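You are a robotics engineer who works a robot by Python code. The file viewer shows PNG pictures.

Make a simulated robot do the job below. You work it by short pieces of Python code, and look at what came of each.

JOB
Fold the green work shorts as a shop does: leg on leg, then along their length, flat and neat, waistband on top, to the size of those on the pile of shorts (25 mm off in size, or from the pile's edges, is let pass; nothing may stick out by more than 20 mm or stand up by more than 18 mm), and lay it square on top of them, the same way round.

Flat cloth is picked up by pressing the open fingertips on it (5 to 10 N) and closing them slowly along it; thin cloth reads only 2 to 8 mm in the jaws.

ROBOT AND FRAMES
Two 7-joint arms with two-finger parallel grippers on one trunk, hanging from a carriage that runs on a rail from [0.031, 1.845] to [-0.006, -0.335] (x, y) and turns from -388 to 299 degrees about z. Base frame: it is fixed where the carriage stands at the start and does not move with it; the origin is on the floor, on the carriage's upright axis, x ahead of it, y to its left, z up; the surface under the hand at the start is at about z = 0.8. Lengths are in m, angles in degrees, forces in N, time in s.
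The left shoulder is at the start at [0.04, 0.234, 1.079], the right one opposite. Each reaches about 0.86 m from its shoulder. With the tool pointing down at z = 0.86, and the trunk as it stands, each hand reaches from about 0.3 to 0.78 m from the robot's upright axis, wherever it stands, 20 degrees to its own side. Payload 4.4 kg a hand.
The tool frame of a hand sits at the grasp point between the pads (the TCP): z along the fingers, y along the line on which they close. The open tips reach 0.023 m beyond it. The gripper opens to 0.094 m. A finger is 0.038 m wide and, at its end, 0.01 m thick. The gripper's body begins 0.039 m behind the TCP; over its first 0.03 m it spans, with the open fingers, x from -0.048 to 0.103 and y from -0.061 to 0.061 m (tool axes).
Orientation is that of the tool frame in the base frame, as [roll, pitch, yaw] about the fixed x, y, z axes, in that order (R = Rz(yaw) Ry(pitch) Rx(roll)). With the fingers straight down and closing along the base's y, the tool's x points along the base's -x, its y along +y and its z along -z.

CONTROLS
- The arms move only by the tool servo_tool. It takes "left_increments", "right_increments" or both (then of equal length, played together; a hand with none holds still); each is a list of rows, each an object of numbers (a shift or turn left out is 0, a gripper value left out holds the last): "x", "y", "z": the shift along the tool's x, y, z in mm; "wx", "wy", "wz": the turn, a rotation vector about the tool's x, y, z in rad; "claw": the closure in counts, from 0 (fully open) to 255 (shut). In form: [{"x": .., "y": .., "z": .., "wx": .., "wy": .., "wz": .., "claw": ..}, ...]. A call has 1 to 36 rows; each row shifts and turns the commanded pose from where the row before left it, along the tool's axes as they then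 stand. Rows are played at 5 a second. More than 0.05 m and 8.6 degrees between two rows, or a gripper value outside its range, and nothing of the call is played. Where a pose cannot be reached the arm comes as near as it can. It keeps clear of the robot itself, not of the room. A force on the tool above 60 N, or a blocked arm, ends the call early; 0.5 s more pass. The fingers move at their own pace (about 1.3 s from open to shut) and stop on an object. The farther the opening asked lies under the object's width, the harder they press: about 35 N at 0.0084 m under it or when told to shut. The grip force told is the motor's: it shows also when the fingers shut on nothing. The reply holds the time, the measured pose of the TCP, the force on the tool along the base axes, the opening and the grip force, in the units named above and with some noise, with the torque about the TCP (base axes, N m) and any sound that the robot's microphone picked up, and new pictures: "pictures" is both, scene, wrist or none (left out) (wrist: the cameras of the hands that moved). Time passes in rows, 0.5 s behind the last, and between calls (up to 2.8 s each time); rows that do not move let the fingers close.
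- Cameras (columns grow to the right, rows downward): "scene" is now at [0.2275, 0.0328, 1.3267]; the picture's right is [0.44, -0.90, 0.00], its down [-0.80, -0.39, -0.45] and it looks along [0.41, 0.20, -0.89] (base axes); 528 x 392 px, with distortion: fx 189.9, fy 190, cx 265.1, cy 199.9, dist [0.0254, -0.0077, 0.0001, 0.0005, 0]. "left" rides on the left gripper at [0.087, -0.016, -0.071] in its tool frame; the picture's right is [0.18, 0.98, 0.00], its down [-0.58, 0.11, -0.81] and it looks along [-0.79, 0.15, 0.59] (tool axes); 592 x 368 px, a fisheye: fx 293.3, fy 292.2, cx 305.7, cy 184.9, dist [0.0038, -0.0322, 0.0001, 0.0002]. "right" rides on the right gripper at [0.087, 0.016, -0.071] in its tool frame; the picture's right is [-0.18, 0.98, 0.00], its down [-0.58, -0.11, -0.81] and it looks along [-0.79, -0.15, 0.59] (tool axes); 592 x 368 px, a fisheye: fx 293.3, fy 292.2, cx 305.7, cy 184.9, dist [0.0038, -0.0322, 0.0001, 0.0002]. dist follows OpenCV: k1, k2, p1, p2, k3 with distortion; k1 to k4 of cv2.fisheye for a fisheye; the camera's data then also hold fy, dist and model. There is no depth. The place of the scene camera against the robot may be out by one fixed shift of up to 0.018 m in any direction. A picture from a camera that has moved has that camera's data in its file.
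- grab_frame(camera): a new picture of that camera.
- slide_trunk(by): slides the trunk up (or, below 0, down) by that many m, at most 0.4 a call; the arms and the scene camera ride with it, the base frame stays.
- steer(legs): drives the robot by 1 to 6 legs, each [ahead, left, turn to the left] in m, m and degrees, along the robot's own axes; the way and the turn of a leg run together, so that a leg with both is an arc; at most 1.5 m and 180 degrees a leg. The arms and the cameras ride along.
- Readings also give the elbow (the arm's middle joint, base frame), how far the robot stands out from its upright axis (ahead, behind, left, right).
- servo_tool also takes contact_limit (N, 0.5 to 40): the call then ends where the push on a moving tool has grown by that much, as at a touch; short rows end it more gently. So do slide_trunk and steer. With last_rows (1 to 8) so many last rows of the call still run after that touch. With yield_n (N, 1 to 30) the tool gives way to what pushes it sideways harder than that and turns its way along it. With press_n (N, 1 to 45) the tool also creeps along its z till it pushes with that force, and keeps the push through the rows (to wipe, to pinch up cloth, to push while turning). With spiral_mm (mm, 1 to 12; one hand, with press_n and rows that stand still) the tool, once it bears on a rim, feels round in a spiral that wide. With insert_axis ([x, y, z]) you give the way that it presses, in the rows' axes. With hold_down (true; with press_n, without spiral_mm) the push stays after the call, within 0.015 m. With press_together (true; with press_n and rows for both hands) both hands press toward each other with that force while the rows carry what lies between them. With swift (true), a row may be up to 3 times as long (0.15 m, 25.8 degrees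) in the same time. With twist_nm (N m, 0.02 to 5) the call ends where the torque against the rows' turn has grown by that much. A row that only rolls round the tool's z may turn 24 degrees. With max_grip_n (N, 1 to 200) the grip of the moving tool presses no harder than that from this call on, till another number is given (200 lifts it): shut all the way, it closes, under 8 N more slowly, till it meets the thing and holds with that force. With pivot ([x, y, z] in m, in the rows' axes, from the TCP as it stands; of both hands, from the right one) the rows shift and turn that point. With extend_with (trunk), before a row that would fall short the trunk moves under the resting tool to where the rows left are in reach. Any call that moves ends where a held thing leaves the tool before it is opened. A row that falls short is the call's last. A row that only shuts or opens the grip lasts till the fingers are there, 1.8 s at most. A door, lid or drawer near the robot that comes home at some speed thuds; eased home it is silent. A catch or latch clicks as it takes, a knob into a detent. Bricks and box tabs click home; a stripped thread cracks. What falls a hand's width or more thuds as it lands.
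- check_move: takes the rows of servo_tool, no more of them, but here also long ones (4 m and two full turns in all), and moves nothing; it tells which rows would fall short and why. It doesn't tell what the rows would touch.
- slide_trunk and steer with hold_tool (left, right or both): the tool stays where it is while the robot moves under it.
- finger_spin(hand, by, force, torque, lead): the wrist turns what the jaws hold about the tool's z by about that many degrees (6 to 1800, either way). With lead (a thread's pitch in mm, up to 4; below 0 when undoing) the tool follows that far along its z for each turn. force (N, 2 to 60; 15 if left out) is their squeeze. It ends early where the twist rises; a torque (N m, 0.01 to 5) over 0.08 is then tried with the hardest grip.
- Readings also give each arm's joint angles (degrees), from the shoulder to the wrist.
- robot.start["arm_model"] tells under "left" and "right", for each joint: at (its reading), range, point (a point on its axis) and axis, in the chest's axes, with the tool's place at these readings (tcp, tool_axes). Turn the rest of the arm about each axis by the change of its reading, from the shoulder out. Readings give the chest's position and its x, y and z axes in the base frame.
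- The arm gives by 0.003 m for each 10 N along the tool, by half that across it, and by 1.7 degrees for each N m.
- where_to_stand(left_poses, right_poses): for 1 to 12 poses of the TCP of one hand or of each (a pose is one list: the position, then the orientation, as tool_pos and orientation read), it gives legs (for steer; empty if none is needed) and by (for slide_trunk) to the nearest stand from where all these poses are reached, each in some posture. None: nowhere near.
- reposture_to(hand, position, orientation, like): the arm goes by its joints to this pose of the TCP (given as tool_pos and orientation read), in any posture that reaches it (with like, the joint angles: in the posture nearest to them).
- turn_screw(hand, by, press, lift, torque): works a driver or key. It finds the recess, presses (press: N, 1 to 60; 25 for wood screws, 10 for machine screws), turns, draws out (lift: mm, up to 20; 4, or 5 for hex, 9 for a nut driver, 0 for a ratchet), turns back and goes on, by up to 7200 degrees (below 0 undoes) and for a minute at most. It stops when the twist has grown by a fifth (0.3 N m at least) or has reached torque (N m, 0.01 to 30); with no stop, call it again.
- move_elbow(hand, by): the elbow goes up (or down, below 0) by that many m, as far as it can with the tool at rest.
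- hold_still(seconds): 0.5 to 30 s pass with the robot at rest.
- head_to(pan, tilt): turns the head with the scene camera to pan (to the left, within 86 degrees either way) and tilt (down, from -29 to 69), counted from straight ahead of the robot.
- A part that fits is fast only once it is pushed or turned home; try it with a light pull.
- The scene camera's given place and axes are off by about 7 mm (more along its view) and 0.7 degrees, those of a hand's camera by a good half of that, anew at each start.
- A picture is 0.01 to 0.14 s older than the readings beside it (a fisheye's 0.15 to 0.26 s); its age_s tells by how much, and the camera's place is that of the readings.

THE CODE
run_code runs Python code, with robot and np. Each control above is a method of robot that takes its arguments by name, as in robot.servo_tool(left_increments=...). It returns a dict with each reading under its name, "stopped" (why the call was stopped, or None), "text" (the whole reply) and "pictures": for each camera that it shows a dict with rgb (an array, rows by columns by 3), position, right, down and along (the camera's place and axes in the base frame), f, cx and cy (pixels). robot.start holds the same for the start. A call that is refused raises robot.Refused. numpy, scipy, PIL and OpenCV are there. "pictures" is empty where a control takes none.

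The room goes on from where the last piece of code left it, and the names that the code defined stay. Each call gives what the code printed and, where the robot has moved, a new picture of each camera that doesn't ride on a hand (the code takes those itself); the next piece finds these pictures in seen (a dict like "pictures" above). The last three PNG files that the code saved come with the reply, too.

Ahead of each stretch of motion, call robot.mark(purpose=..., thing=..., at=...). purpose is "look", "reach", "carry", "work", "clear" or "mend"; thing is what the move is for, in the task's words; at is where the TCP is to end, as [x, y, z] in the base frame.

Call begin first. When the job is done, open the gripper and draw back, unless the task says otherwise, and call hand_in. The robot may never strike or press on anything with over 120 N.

Request:
begin()

```text
The code runs in /workdir/runs/start0.
t: 0.0
left_tool_pos: [0.4827, 0.3145, 1.0675]
left_orientation: [-180.0, 0.1, 180.0]
left_contact_force: [0.0, 0.0, 0.0]
left_ft_torque: [0.0, 0.0, 0.0]
left_grip_width: 0.094
left_gripper_force: 0.1
left_joint angles: [116.8, 57.4, -100.7, 105.7, 107.0, -97.7, 48.0]
left_elbow: [0.246, 0.533, 1.1761]
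right_tool_pos: [0.51, -0.179, 1.1315]
right_orientation: [180.0, 0.0, -180.0]
right_contact_force: [0.0, 0.0, 0.0]
right_ft_torque: [0.0, 0.0, 0.0]
right_grip_width: 0.094
right_gripper_force: 0.0
right_joint angles: [120.4, 37.1, -98.4, 95.2, 114.9, -98.0, 58.0]
right_elbow: [0.316, -0.436, 1.235]
trunk travel left (down, up): [-0.216, 0.554]
robot x, y, heading: [-0.0016, -0.0021, -0.2]
stands out: [0.56, 0.09, 0.61, 0.51]
chest position: [-0.0, 0.0, 1.0788]
chest axes: [[1.0, 0.0, 0.0], [0.0, 1.0, 0.0], [0.0, 0.0, 1.0]]
head pan, tilt: [26.0, 63.0]
at 0 s; pictures: scene
```

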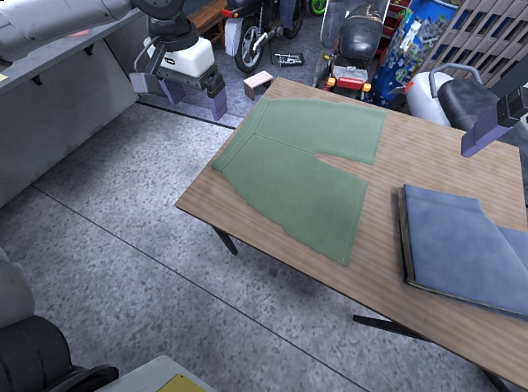

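```python
import cv2, json
from PIL import Image
print(robot.start.keys())
for k,v in robot.start.items():
    if k not in('pictures','text'): print(k,v)
P={}
for c in ['scene','left','right']:
    r=robot.grab_frame(camera=c)
    p=r['pictures'][c]
    P[c]=p
    print(c,{k:v for k,v in p.items() if k!='rgb'})
    Image.fromarray(p['rgb']).resize((p['rgb'].shape[1]*2,p['rgb'].shape[0]*2),Image.LANCZOS).save(f'{c}0.png')
```

```text
dict_keys(['stopped', 'text', 't', 'left_tool_pos', 'left_orientation', 'left_contact_force', 'left_ft_torque', 'left_grip_width', 'left_gripper_force', 'left_joint angles', 'left_elbow', 'right_tool_pos', 'right_orientation', 'right_contact_force', 'right_ft_torque', 'right_grip_width', 'right_gripper_force', 'right_joint angles', 'right_elbow', 'trunk travel left (down, up)', 'robot x, y, heading', 'stands out', 'chest position', 'chest axes', 'head pan, tilt', 'pictures', 'arm_model'])
stopped None
t 0.0
left_tool_pos [0.4827, 0.3145, 1.0675]
left_orientation [-180.0, 0.1, 180.0]
left_contact_force [0.0, 0.0, 0.0]
left_ft_torque [0.0, 0.0, 0.0]
left_grip_width 0.094
left_gripper_force 0.1
left_joint angles [116.8, 57.4, -100.7, 105.7, 107.0, -97.7, 48.0]
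left_elbow [0.246, 0.533, 1.1761]
right_tool_pos [0.51, -0.179, 1.1315]
right_orientation [180.0, 0.0, -180.0]
right_contact_force [0.0, 0.0, 0.0]
right_ft_torque [0.0, 0.0, 0.0]
right_grip_width 0.094
right_gripper_force 0.0
right_joint angles [120.4, 37.1, -98.4, 95.2, 114.9, -98.0, 58.0]
right_elbow [0.316, -0.436, 1.235]
trunk travel left (down, up) [-0.216, 0.554]
robot x, y, heading [-0.0016, -0.0021, -0.2]
stands out [0.56, 0.09, 0.61, 0.51]
chest position [-0.0, 0.0, 1.0788]
chest axes [[1.0, 0.0, 0.0], [0.0, 1.0, 0.0], [0.0, 0.0, 1.0]]
head pan, tilt [26.0, 63.0]
arm_model {'left': {'at': [116.85, 57.44, -100.67, 105.68, 107.0, -97.73, 48.03], 'range': [[-66.0, 170.0], [-23.0, 147.0], [-147.0, 147.0], [2.0, 144.0], [-164.0, 164.0], [-115.0, 115.0], [-172.0, 172.0]], 'point': [[0.04, 0.1614, 0.0], [0.04, 0.2344, 0.0], [0.0939, 0.329, 0.0273], [0.2455, 0.5335, 0.0976], [0.3359, 0.4776, 0.1207], [0.4825, 0.3145, 0.1507], [0.4826, 0.3145, 0.0957]], 'axis': [[0.0, -1.0, 0.0], [-0.4516, 0.0, 0.8922], [-0.4801, -0.8429, -0.243], [0.3045, 0.0997, -0.9473], [-0.6623, 0.7369, -0.1354], [-0.7436, -0.6686, -0.0008], [-0.0012, 0.0001, 1.0]], 'slides': [False, False, False, False, False, False, False], 'tcp': [0.4827, 0.3145, -0.0113], 'tool_axes': [[-1.0, 0.0002, -0.0012], [0.0002, 1.0, -0.0001], [0.0012, -0.0001, -1.0]]}, 'right': {'at': [120.38, 37.12, -98.41, 95.15, 114.89, -98.0, 57.99], 'range': [[-66.0, 170.0], [-23.0, 147.0], [-147.0, 147.0], [2.0, 144.0], [-164.0, 164.0], [-115.0, 115.0], [-172.0, 172.0]], 'point': [[0.04, -0.1614, 0.0], [0.04, -0.2343, 0.0], [0.1173, -0.3021, 0.0453], [0.3161, -0.4357, 0.1565], [0.3938, -0.3648, 0.184], [0.51, -0.1789, 0.2147], [0.51, -0.1789, 0.1597]], 'axis': [[0.0, -1.0, 0.0], [0.5057, 0.0, -0.8627], [0.688, -0.6034, 0.4032], [-0.4241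, 0.1167, 0.8981], [0.5248, 0.8399, 0.1387], [0.848, -0.53, 0.0006], [0.0003, -0.0007, -1.0]], 'slides': [False, False, False, False, False, False, False], 'tcp': [0.51, -0.179, 0.0527], 'tool_axes': [[-1.0, 0.0, -0.0003], [0.0, 1.0, -0.0007], [0.0003, -0.0007, -1.0]]}}
scene {'position': array([0.2275, 0.0328, 1.3267]), 'right': array([ 0.4377, -0.8991,  0.    ]), 'down': array([-0.801 , -0.39  , -0.4542]), 'along': array([ 0.4083,  0.1988, -0.8909]), 'f': 189.9, 'cx': 265.1, 'cy': 199.9, 'fy': 190.0, 'dist': array([ 0.0254, -0.0077,  0.0001,  0.0005,  0.    ]), 'model': 'radial', 'age_s': 0.028}
left {'position': array([0.3952, 0.2985, 1.1385]), 'right': array([-1.835e-01,  9.831e-01,  7.000e-04]), 'down': array([0.5813, 0.108 , 0.8066]), 'along': array([ 0.7929,  0.1483, -0.5912]), 'f': 293.3, 'cx': 305.7, 'cy': 184.9, 'fy': 292.2, 'dist': array([ 0.0038, -0.0322,  0.0001,  0.0002]), 'model': 'fisheye', 'age_s': 0.203}
right {'position': array([ 0.4229, -0.1635,  1.2029]), 'right': array([ 1.846e-01,  9.828e-01, -1.000e-04]), 'down': array([ 0.5818, -0.1092,  0.8059]), 'along': array([ 0.7921, -0.1488, -0.592 ]), 'f': 293.3, 'cx': 305.7, 'cy': 184.9, 'fy': 292.2, 'dist': array([ 0.0038, -0.0322,  0.0001,  0.0002]), 'model': 'fisheye', 'age_s': 0.178}
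at 0 s; pictures: scene0.png, left0.png, right0.png
```

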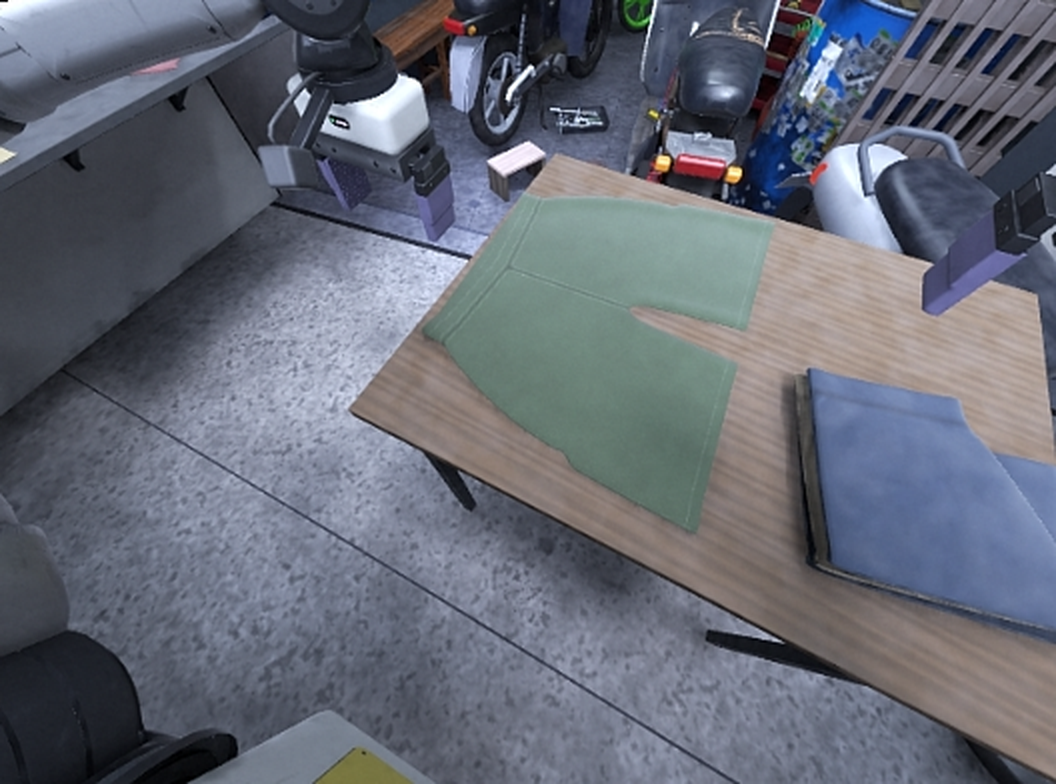

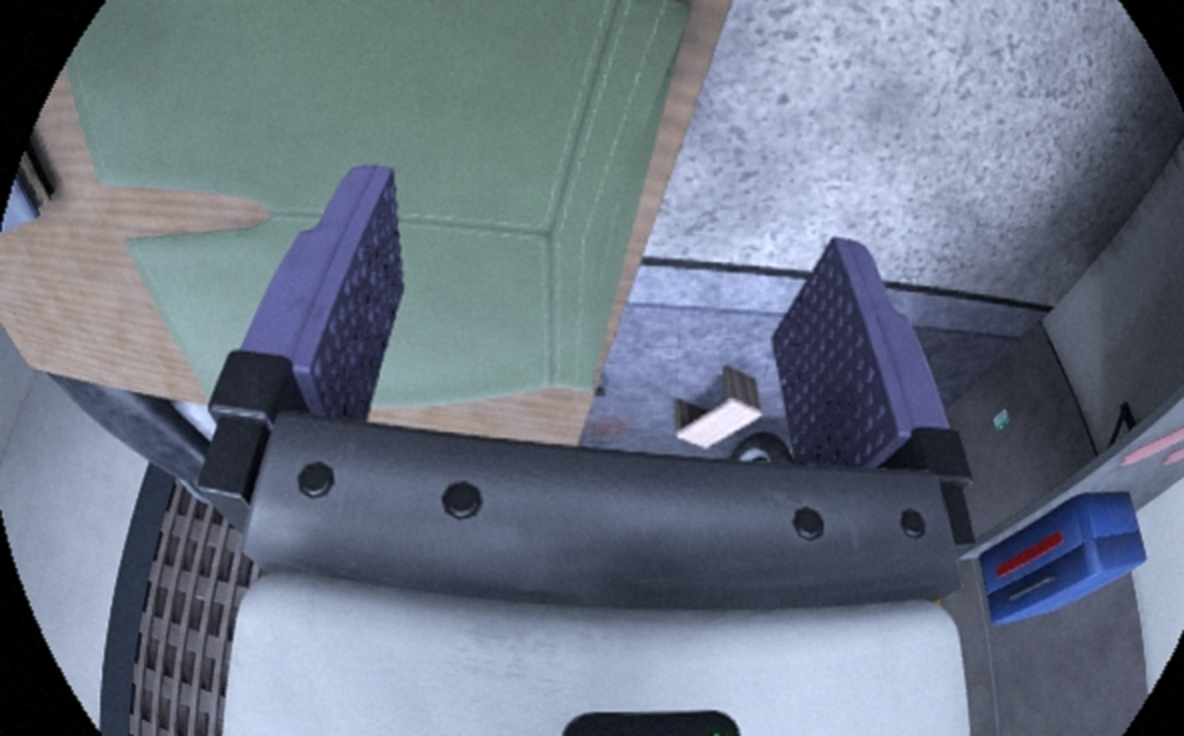

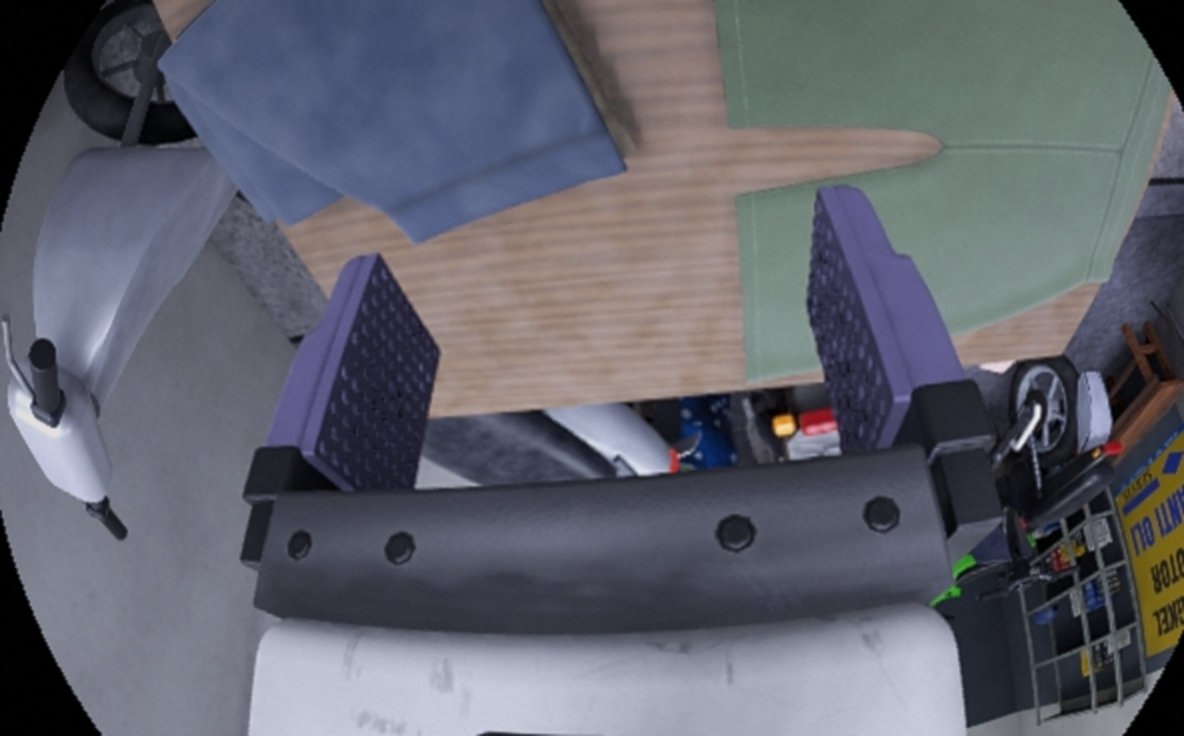

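```python
from scipy.spatial.transform import Rotation as Rot
def proj(p,X):
    X=np.asarray(X,float); d=X-p['position']
    x=d@p['right'];y=d@p['down'];z=d@p['along']
    k=p['dist']
    if p['model']=='fisheye':
        r=np.hypot(x,y); th=np.arctan2(r,z)
        td=th*(1+k[0]*th**2+k[1]*th**4+k[2]*th**6+k[3]*th**8)
        s=td/np.maximum(r,1e-9)
        u=p['f']*x*s+p['cx'];v=p['fy']*y*s+p['cy']
        bad=th>1.35
    else:
        a=x/z;b=y/z;r2=a*a+b*b
        f=1+k[0]*r2+k[1]*r2**2+k[4]*r2**3
        u=p['f']*(a*f+2*k[2]*a*b+k[3]*(r2+2*a*a))+p['cx']
        v=p['fy']*(b*f+k[2]*(r2+2*b*b)+2*k[3]*a*b)+p['cy']
        bad=(z<=0)|(r2>4.5)
    u=np.where(bad,-1000,u);v=np.where(bad,-1000,v)
    return np.stack([u,v],-1)
def ray(p,uv):
    K=np.array([[p['f'],0,p['cx']],[0,p['fy'],p['cy']],[0,0,1]])
    uv=np.array(uv,float).reshape(-1,1,2)
    if p['model']=='fisheye': n=cv2.fisheye.undistortPoints(uv,K,np.array(p['dist'],float))
    else: n=cv2.undistortPointsIter(uv,K,np.array(p['dist'],float),None,None,(3,50,1e-9))
    n=n.reshape(-1,2)
    d=n[:,:1]*p['right']+n[:,1:]*p['down']+p['along']
    return d/np.linalg.norm(d,axis=1,keepdims=True)
def onz(p,uv,z):
    d=ray(p,uv);t=(z-p['position'][2])/d[:,2]
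    return p['position']+d*t[:,None]
def tri(obs):
    A=np.zeros((3,3));b=np.zeros(3);L=[]
    for p,uv in obs:
        d=ray(p,uv)[0];M=np.eye(3)-np.outer(d,d);A+=M;b+=M@p['position'];L.append((M,p['position']))
    X=np.linalg.solve(A,b)
    return X,[round(float(np.linalg.norm(M@(X-c))),4) for M,c in L]
def ortho(p,z,xr=(0.15,0.95),yr=(-0.65,0.45),res=0.001,grid=0.05,name=None):
    xs=np.arange(xr[1],xr[0],-res);ys=np.arange(yr[1],yr[0],-res)
    Y,X=np.meshgrid(ys,xs)
    uv=proj(p,np.stack([X,Y,np.full_like(X,z)],-1)).astype(np.float32)
    im=cv2.remap(np.ascontiguousarray(p['rgb']),uv[...,0],uv[...,1],cv2.INTER_CUBIC)
    if grid:
        ov=im.copy()
        for x in np.arange(np.ceil(xr[0]/grid)*grid,xr[1],grid):
            r=int(round((xr[1]-x)/res));cv2.line(ov,(0,r),(im.shape[1],r),(255,255,0),1)
        for y in np.arange(np.ceil(yr[0]/grid)*grid,yr[1],grid):
            c=int(round((yr[1]-y)/res));cv2.line(ov,(c,0),(c,im.shape[0]),(255,255,0),1)
        im=cv2.addWeighted(im,0.8,ov,0.2,0)
        for x in np.arange(np.ceil(xr[0]/grid)*grid,xr[1],grid):
            r=int(round((xr[1]-x)/res));cv2.putText(im,f'{x:.2f}',(2,r-2),0,0.4,(255,255,255),1)
        for y in np.arange(np.ceil(yr[0]/grid)*grid,yr[1],grid):
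            c=int(round((yr[1]-y)/res));cv2.putText(im,f'{y:.2f}',(c-15,12),0,0.4,(255,255,255),1)
    if name: Image.fromarray(im).save(name)
    return im
def big(p,name,s=2,box=None):
    im=Image.fromarray(p['rgb'])
    if box: im=im.crop(box)
    im.resize((im.width*s,im.height*s),Image.BICUBIC).save(name)
robot.mark(purpose='look',thing='the green work shorts and the pile of shorts',at=[0.51,-0.179,1.1315])
r=robot.head_to(pan=-14,tilt=64)
print(r['text'])
S1=r['pictures']['scene']
print({k:v for k,v in S1.items() if k!='rgb'})
big(S1,'s1.png')
ortho(P['scene'],0.8,name='o0.png');ortho(S1,0.8,name='o1.png')
```

```text
t: 1.5
left_tool_pos: [0.4827, 0.3145, 1.0675]
left_orientation: [-180.0, 0.1, 180.0]
left_contact_force: [0.0, 0.1, 0.0]
left_ft_torque: [0.01, 0.02, 0.0]
left_grip_width: 0.094
left_gripper_force: 0.1
left_joint angles: [116.8, 57.4, -100.7, 105.7, 107.0, -97.7, 48.0]
left_elbow: [0.246, 0.533, 1.1761]
right_tool_pos: [0.51, -0.179, 1.1315]
right_orientation: [180.0, 0.0, -180.0]
right_contact_force: [0.0, -0.1, 0.0]
right_ft_torque: [0.01, 0.01, 0.01]
right_grip_width: 0.094
right_gripper_force: 0.0
right_joint angles: [120.4, 37.1, -98.4, 95.2, 114.9, -98.0, 58.0]
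right_elbow: [0.316, -0.436, 1.235]
trunk travel left (down, up): [-0.216, 0.554]
robot x, y, heading: [-0.0016, -0.0021, -0.2]
stands out: [0.56, 0.09, 0.61, 0.51]
chest position: [-0.0, 0.0, 1.0788]
chest axes: [[1.0, 0.0, 0.0], [0.0, 1.0, 0.0], [0.0, 0.0, 1.0]]
head pan, tilt: [-14.0, 63.9]
{'position': array([ 0.2314, -0.0179,  1.3254]), 'right': array([-0.2424, -0.9702,  0.    ]), 'down': array([-0.8714,  0.2177, -0.4396]), 'along': array([ 0.4265, -0.1066, -0.8982]), 'f': 189.9, 'cx': 265.1, 'cy': 199.9, 'fy': 190.0, 'dist': array([ 0.0254, -0.0077,  0.0001,  0.0005,  0.    ]), 'model': 'radial', 'age_s': 0.025}
at 1 s; pictures: scene, s1.png, o0.png, o1.png
```

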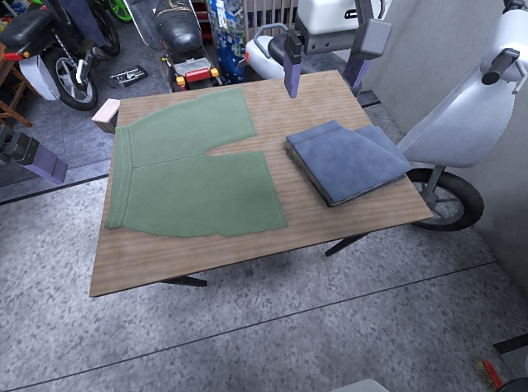

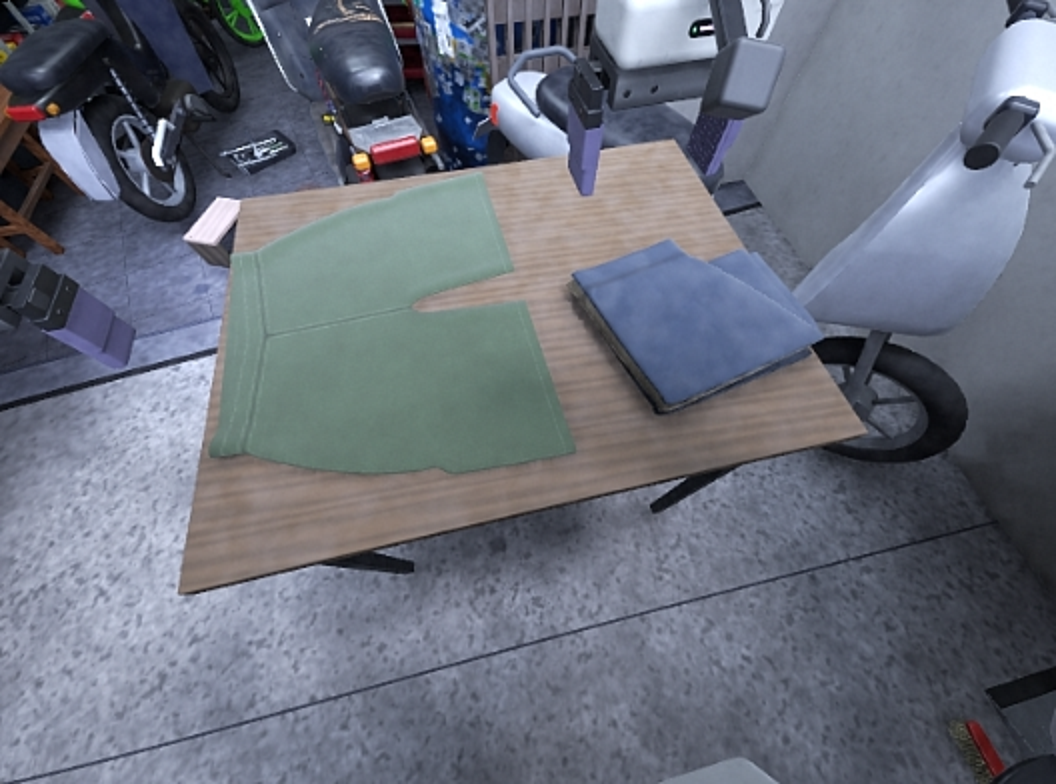

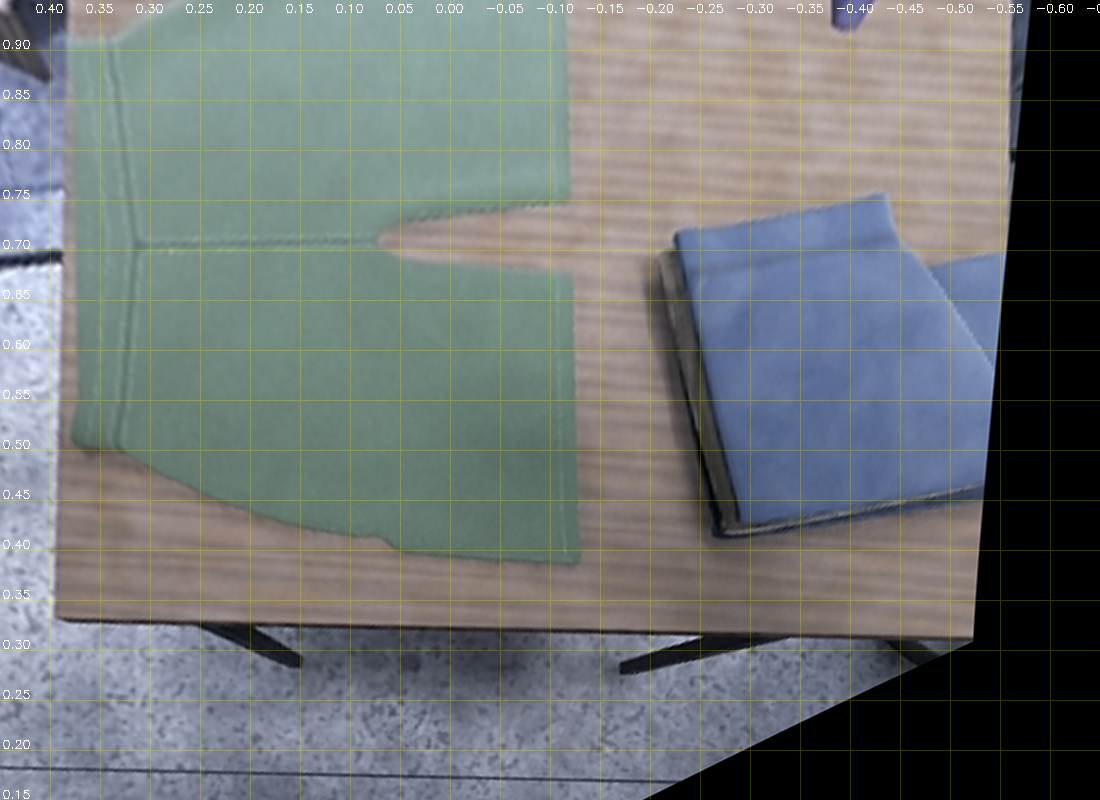

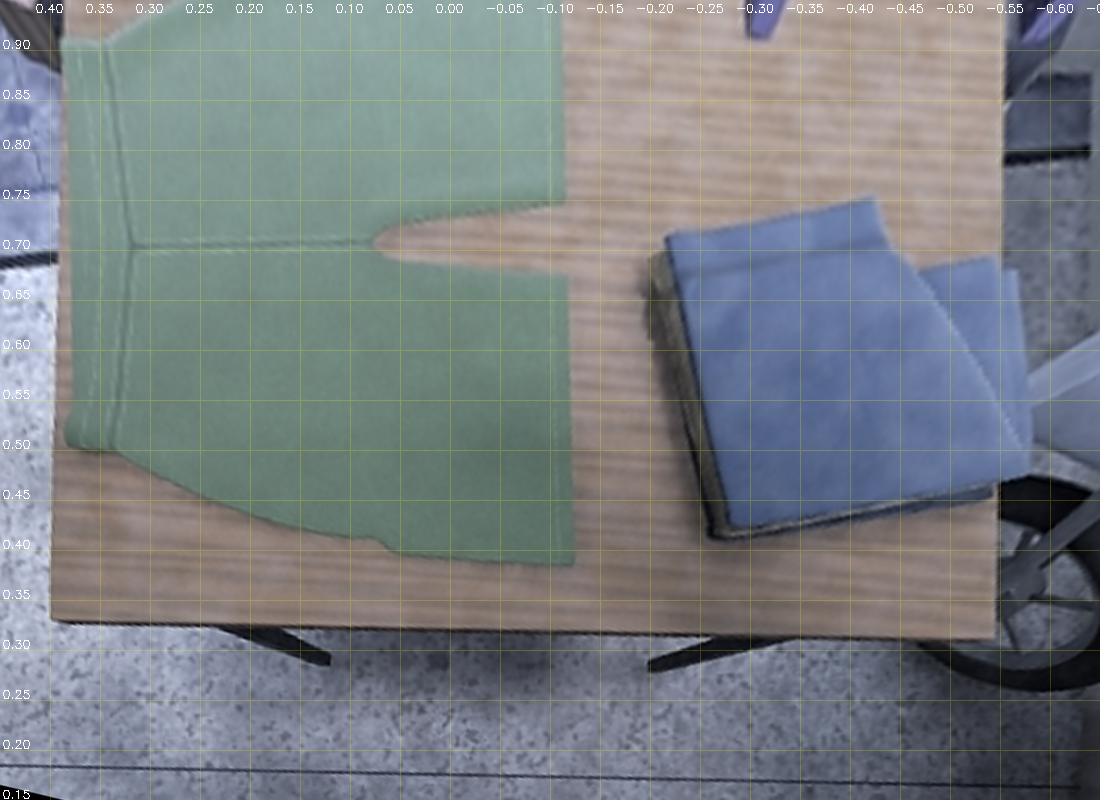

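```python
def avg(c,n=6):
    ps=[robot.grab_frame(camera=c)['pictures'][c] for i in range(n)]
    p=dict(ps[-1]);p['rgb']=np.mean([q['rgb'].astype(float) for q in ps],0).round().astype(np.uint8)
    return p
S1=avg('scene');L0=avg('left');R0=avg('right')
kw=dict(xr=(0.28,1.12),yr=(-0.65,0.45))
ortho(S1,0.8,name='o1.png',**kw);ortho(R0,0.8,name='o2.png',**kw)
big(S1,'s1.png',7,(270,105,430,225))
```

```text
at 1 s; pictures: o1.png, o2.png, s1.png
```

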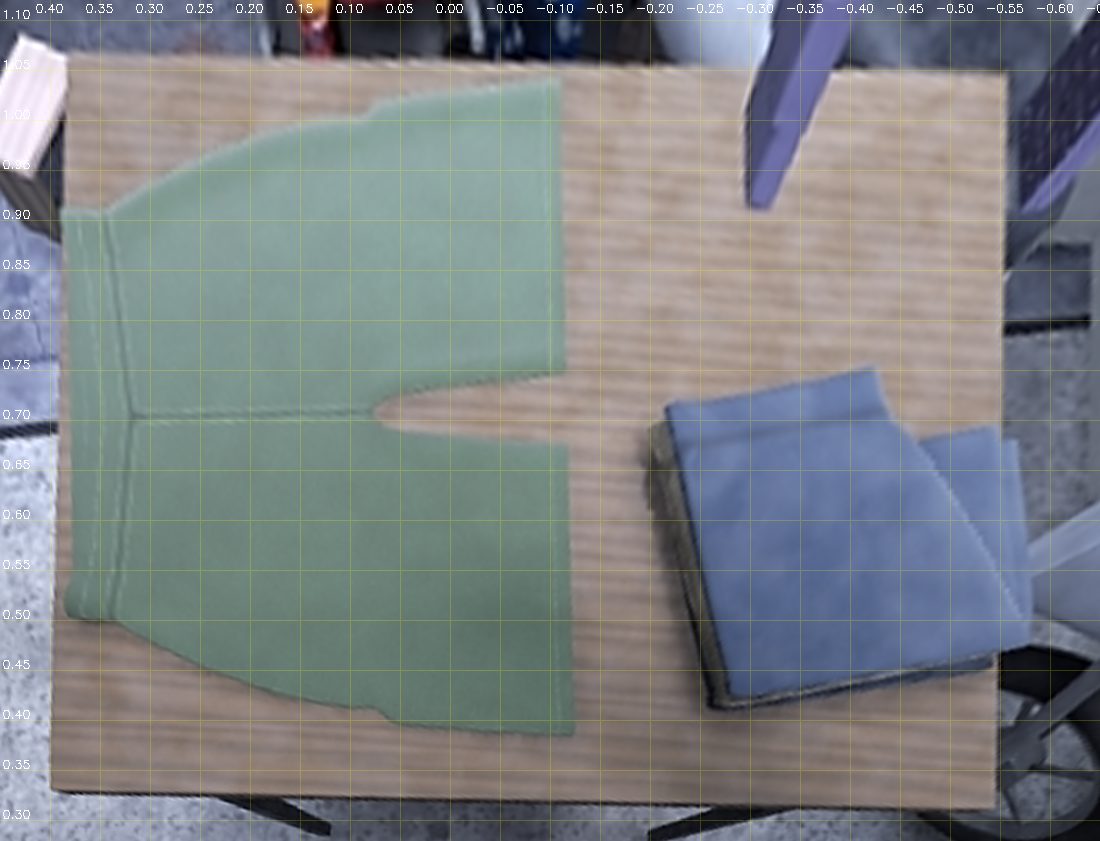

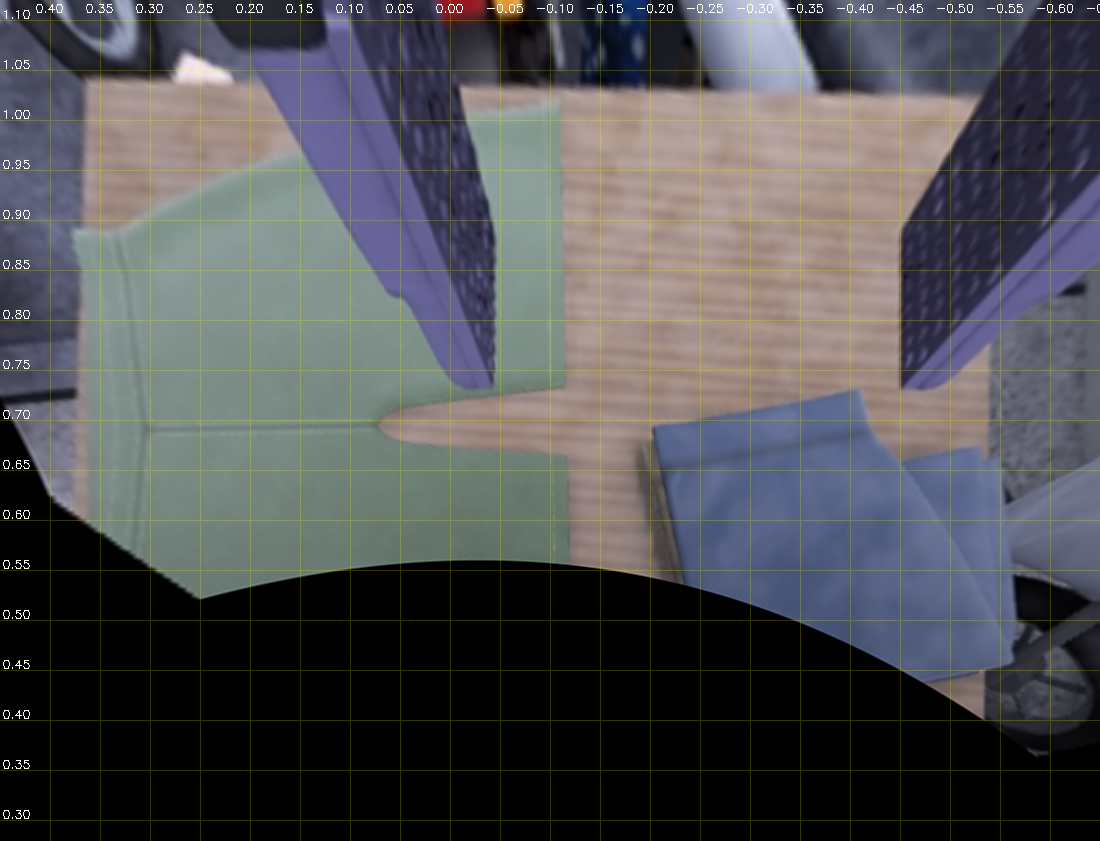

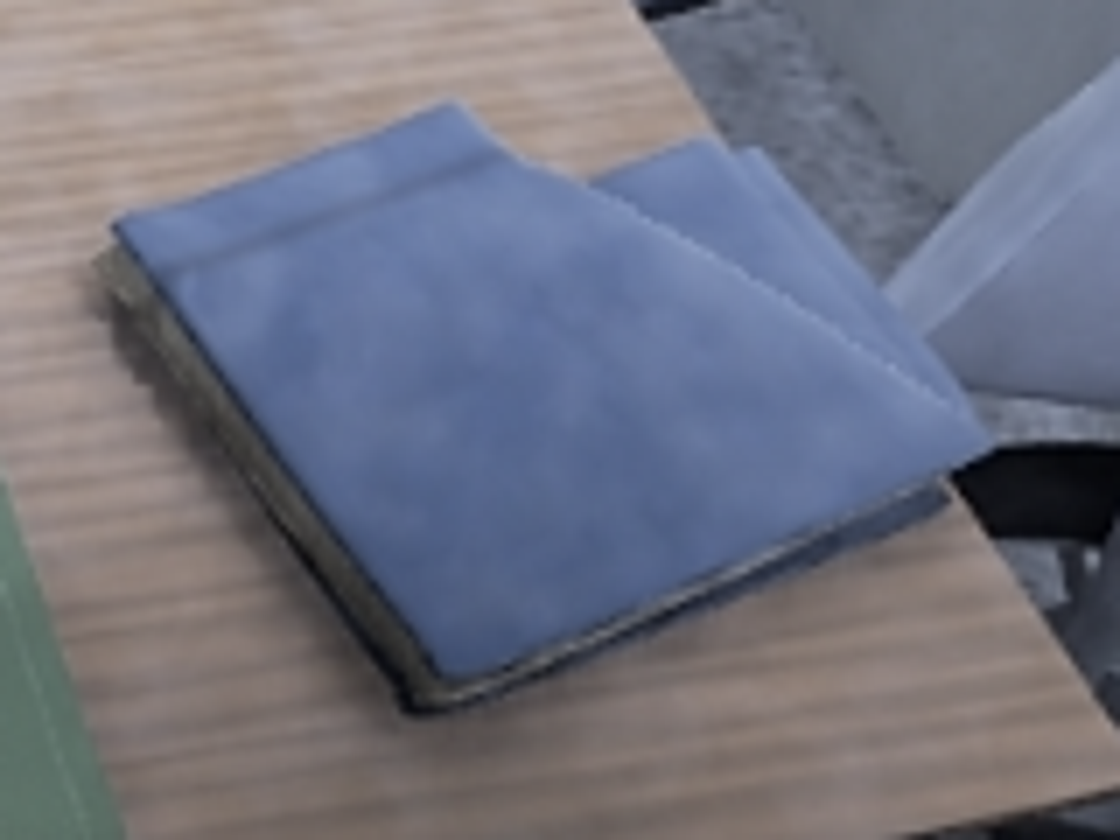

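```python
def opx(p,c,r,z=0.8,xr=(0.28,1.12),yr=(-0.65,0.45),res=0.001):
    return proj(p,np.array([xr[1]-r*res,yr[1]-c*res,z]))
F={'crotch':((373,413),(378,425)),'seamT':((132,415),(146,430)),'hem in near':((567,446),(567,456)),'hem in far':((565,371),(566,386)),'hem out far':((559,78),(559,101)),
'waist far':((62,207),(75,229)),
'pile w L':((666,406),(654,427)),'pile w R':((875,366),(860,389)),'pile fold R':((1031,643),(1014,662)),'pile hem1':((996,426),(978,447)),'pile hem2':((1017,439),(998,459)),'pile notch':((918,441),(902,461))}
for k,(a,b) in F.items():
    print(k,*tri([(S1,opx(S1,*a)),(R0,opx(R0,*b))]))
ortho(L0,0.8,name='o3.png',**kw)
```

```text
crotch [0.69861501 0.07413162 0.80253939] [0.0049, 0.0049]
seamT [0.69932504 0.31498517 0.79693676] [0.0066, 0.0066]
hem in near [ 0.66012935 -0.11634735  0.81201284] [0.0034, 0.0034]
hem in far [ 0.73025025 -0.11466208  0.81240212] [0.0053, 0.0053]
hem out far [ 1.02431625 -0.10814722  0.80391661] [0.0064, 0.0064]
waist far [0.89969516 0.381443   0.801549  ] [0.007, 0.007]
pile w L [ 0.65839995 -0.19633636  0.8565181 ] [0.0035, 0.0035]
pile w R [ 0.65647427 -0.34972772  0.89774696] [0.0005, 0.0005]
pile fold R [ 0.45337399 -0.52201356  0.84873737] [0.0047, 0.0047]
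pile hem1 [ 0.62442563 -0.46211239  0.87829025] [0.0039, 0.0039]
pile hem2 [ 0.61984862 -0.48720681  0.87016217] [0.0047, 0.0047]
pile notch [ 0.61231452 -0.39808435  0.87865667] [0.0023, 0.0023]
at 1 s; pictures: o3.png
```

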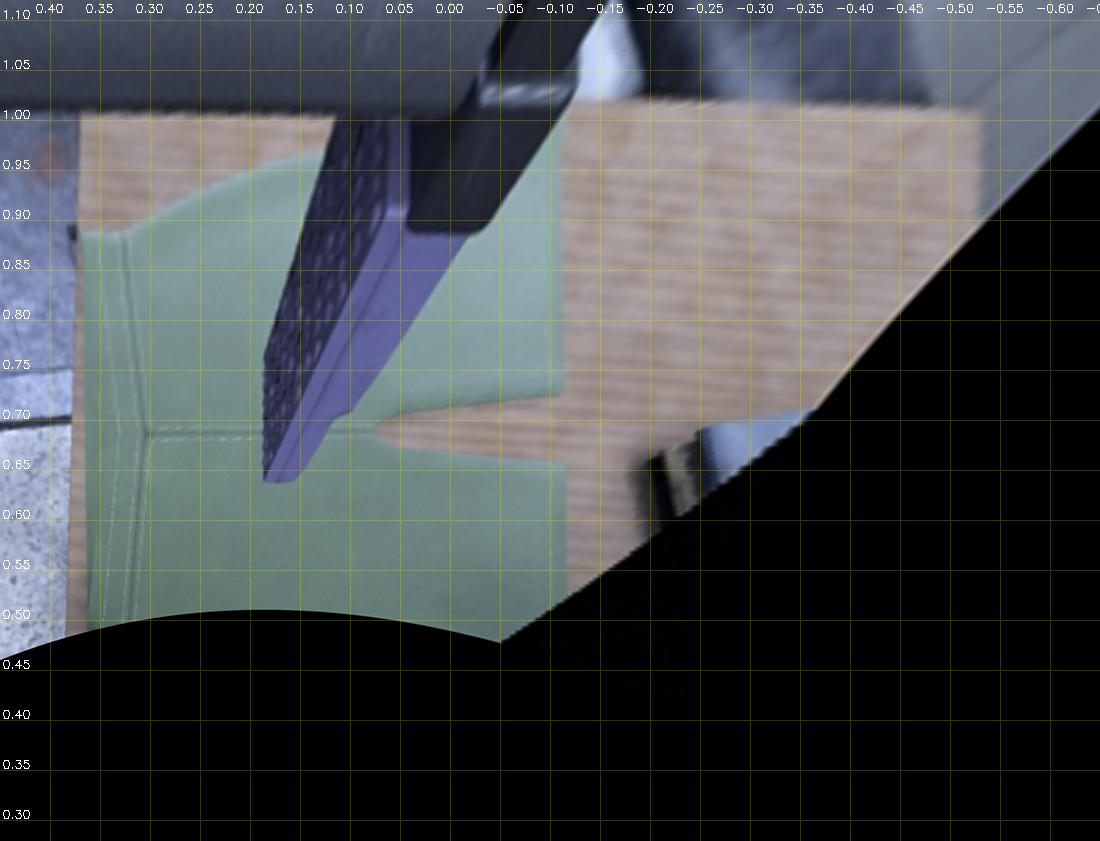

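```python
from scipy.optimize import least_squares
FL={'crotch':(375,432),'seamT':(146,433),'hem in near':(565,464),'hem in far':(563,394),'waist far':(85,233)}
obs={k:[('S',opx(S1,*F[k][0])),('R',opx(R0,*F[k][1]))]+([('L',opx(L0,*FL[k]))] if k in FL and k!='waist far' else []) for k in F}
# table corners
obs['tab FL']=[('S',opx(S1,68,52)),('R',opx(R0,86,79))]
obs['tab FR']=[('S',opx(S1,1007,72)),('L',opx(L0,980,107))]
def adj(p,v):
    # v: shift in base axes, rotation in the camera's own axes
    q=dict(p);M=np.stack([p['right'],p['down'],p['along']],1);M=M@Rot.from_rotvec(v[3:6]).as_matrix()
    q['right'],q['down'],q['along']=M.T;q['position']=p['position']+v[:3];return q
keys=list(obs)
def res(x):
    C={'S':adj(S1,x[0:6]),'R':adj(R0,x[6:12]),'L':adj(L0,x[12:18])};zt=x[18];r=[]
    for i,k in enumerate(keys):
        X=x[19+3*i:22+3*i]
        for c,uv in obs[k]: r+=list((proj(C[c],X)-uv)/0.6)
        if not k.startswith('pile'): r.append((X[2]-zt-(0 if k.startswith('tab') else 0.003))/0.002)
    r+=list(x[0:3]/0.011)+list(x[3:6]/0.008)+list(x[6:9]/0.0025)+list(x[9:12]/0.005)+list(x[12:15]/0.0025)+list(x[15:18]/0.005)+[(zt-0.8)/0.005]
    return np.array(r)
x0=np.r_[np.zeros(18),0.8,np.concatenate([onz(S1,obs[k][0][1],0.86 if k.startswith('pile') else 0.8)[0] for k in keys])]
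sol=least_squares(res,x0,loss='soft_l1');x=sol.x
np.set_printoptions(precision=4,suppress=True,linewidth=150)
print(sol.cost,x[:6],x[6:12],x[12:18],x[18])
for i,k in enumerate(keys):print(k,x[19+3*i:22+3*i])
vS=x[:6].copy()
big(L0,'a.png',4,(200,0,400,220))
ortho(adj(S1,vS),0.803,name='o1.png',**kw)
```

```text
4.161447771757429 [ 0.0007 -0.0032 -0.0162 -0.0006 -0.0001 -0.0018] [-0.0015  0.0004  0.0004  0.001  -0.001   0.0008] [ 0.0014 -0.0002  0.0007 -0.0015  0.0011 -0.0043] 0.7972349534366503
crotch [0.6937 0.0727 0.7991]
seamT [0.6892 0.304  0.8006]
hem in near [ 0.6613 -0.117   0.8005]
hem in far [ 0.7321 -0.1157  0.8002]
hem out far [ 1.0168 -0.1091  0.8001]
waist far [0.889  0.3727 0.8007]
pile w L [ 0.6697 -0.2006  0.8322]
pile w R [ 0.6996 -0.3861  0.8386]
pile fold R [ 0.4523 -0.5248  0.8393]
pile hem1 [ 0.6468 -0.4931  0.8387]
pile hem2 [ 0.6376 -0.5142  0.8358]
pile notch [ 0.6364 -0.4269  0.8349]
tab FL [1.045  0.3686 0.797 ]
tab FR [ 1.0297 -0.5454  0.7971]
at 1 s; pictures: a.png, o1.png
```

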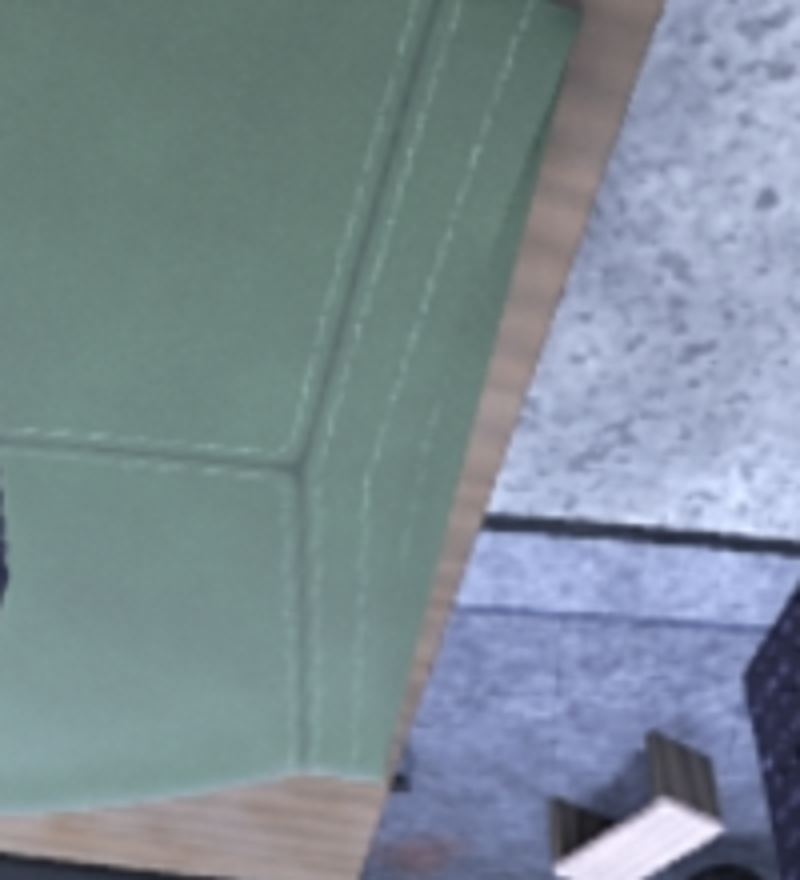

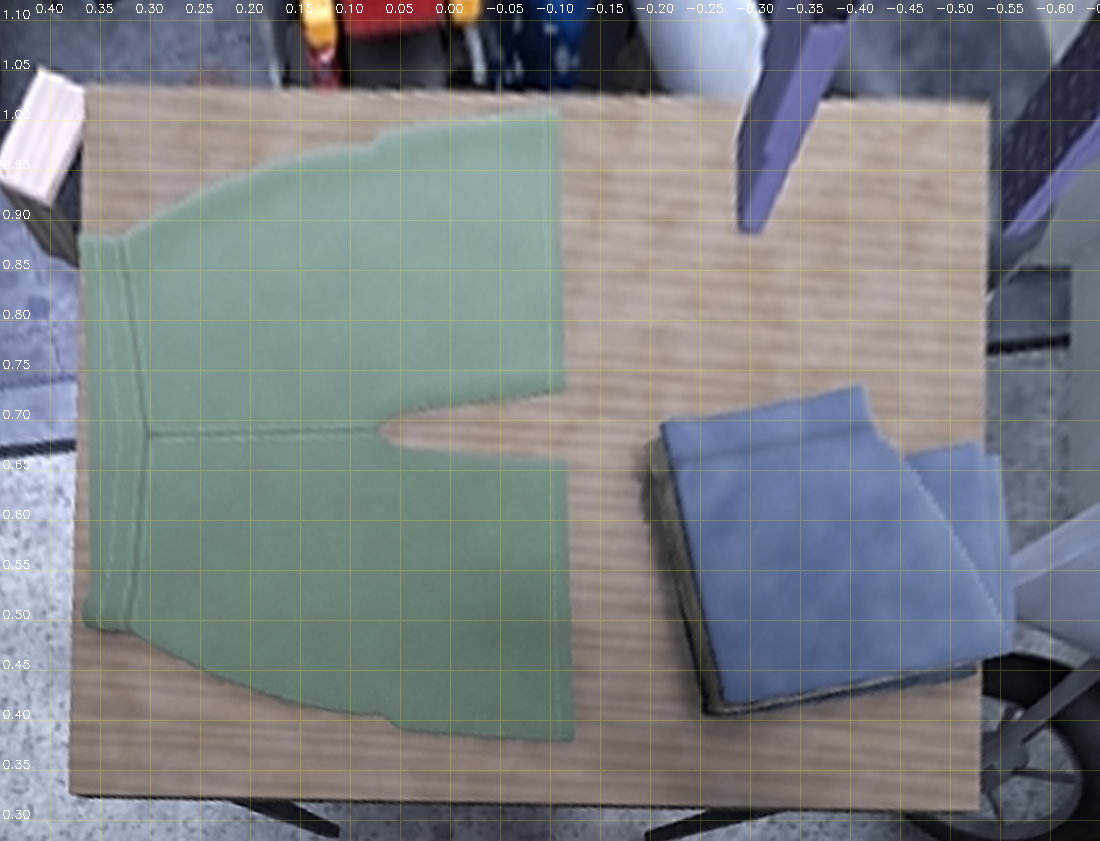

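```python
kp=dict(xr=(0.34,0.76),yr=(-0.58,-0.13),res=0.0005,grid=0.02)
ortho(adj(S1,vS),0.837,name='o1.png',**kp)
ortho(adj(R0,x[6:12]),0.837,name='o2.png',**kp)
ortho(adj(P['scene'],vS),0.837,name='o3.png',**kp)
vR=x[6:12].copy();vL=x[12:18].copy()
```

```text
at 1 s; pictures: o1.png, o2.png, o3.png
```

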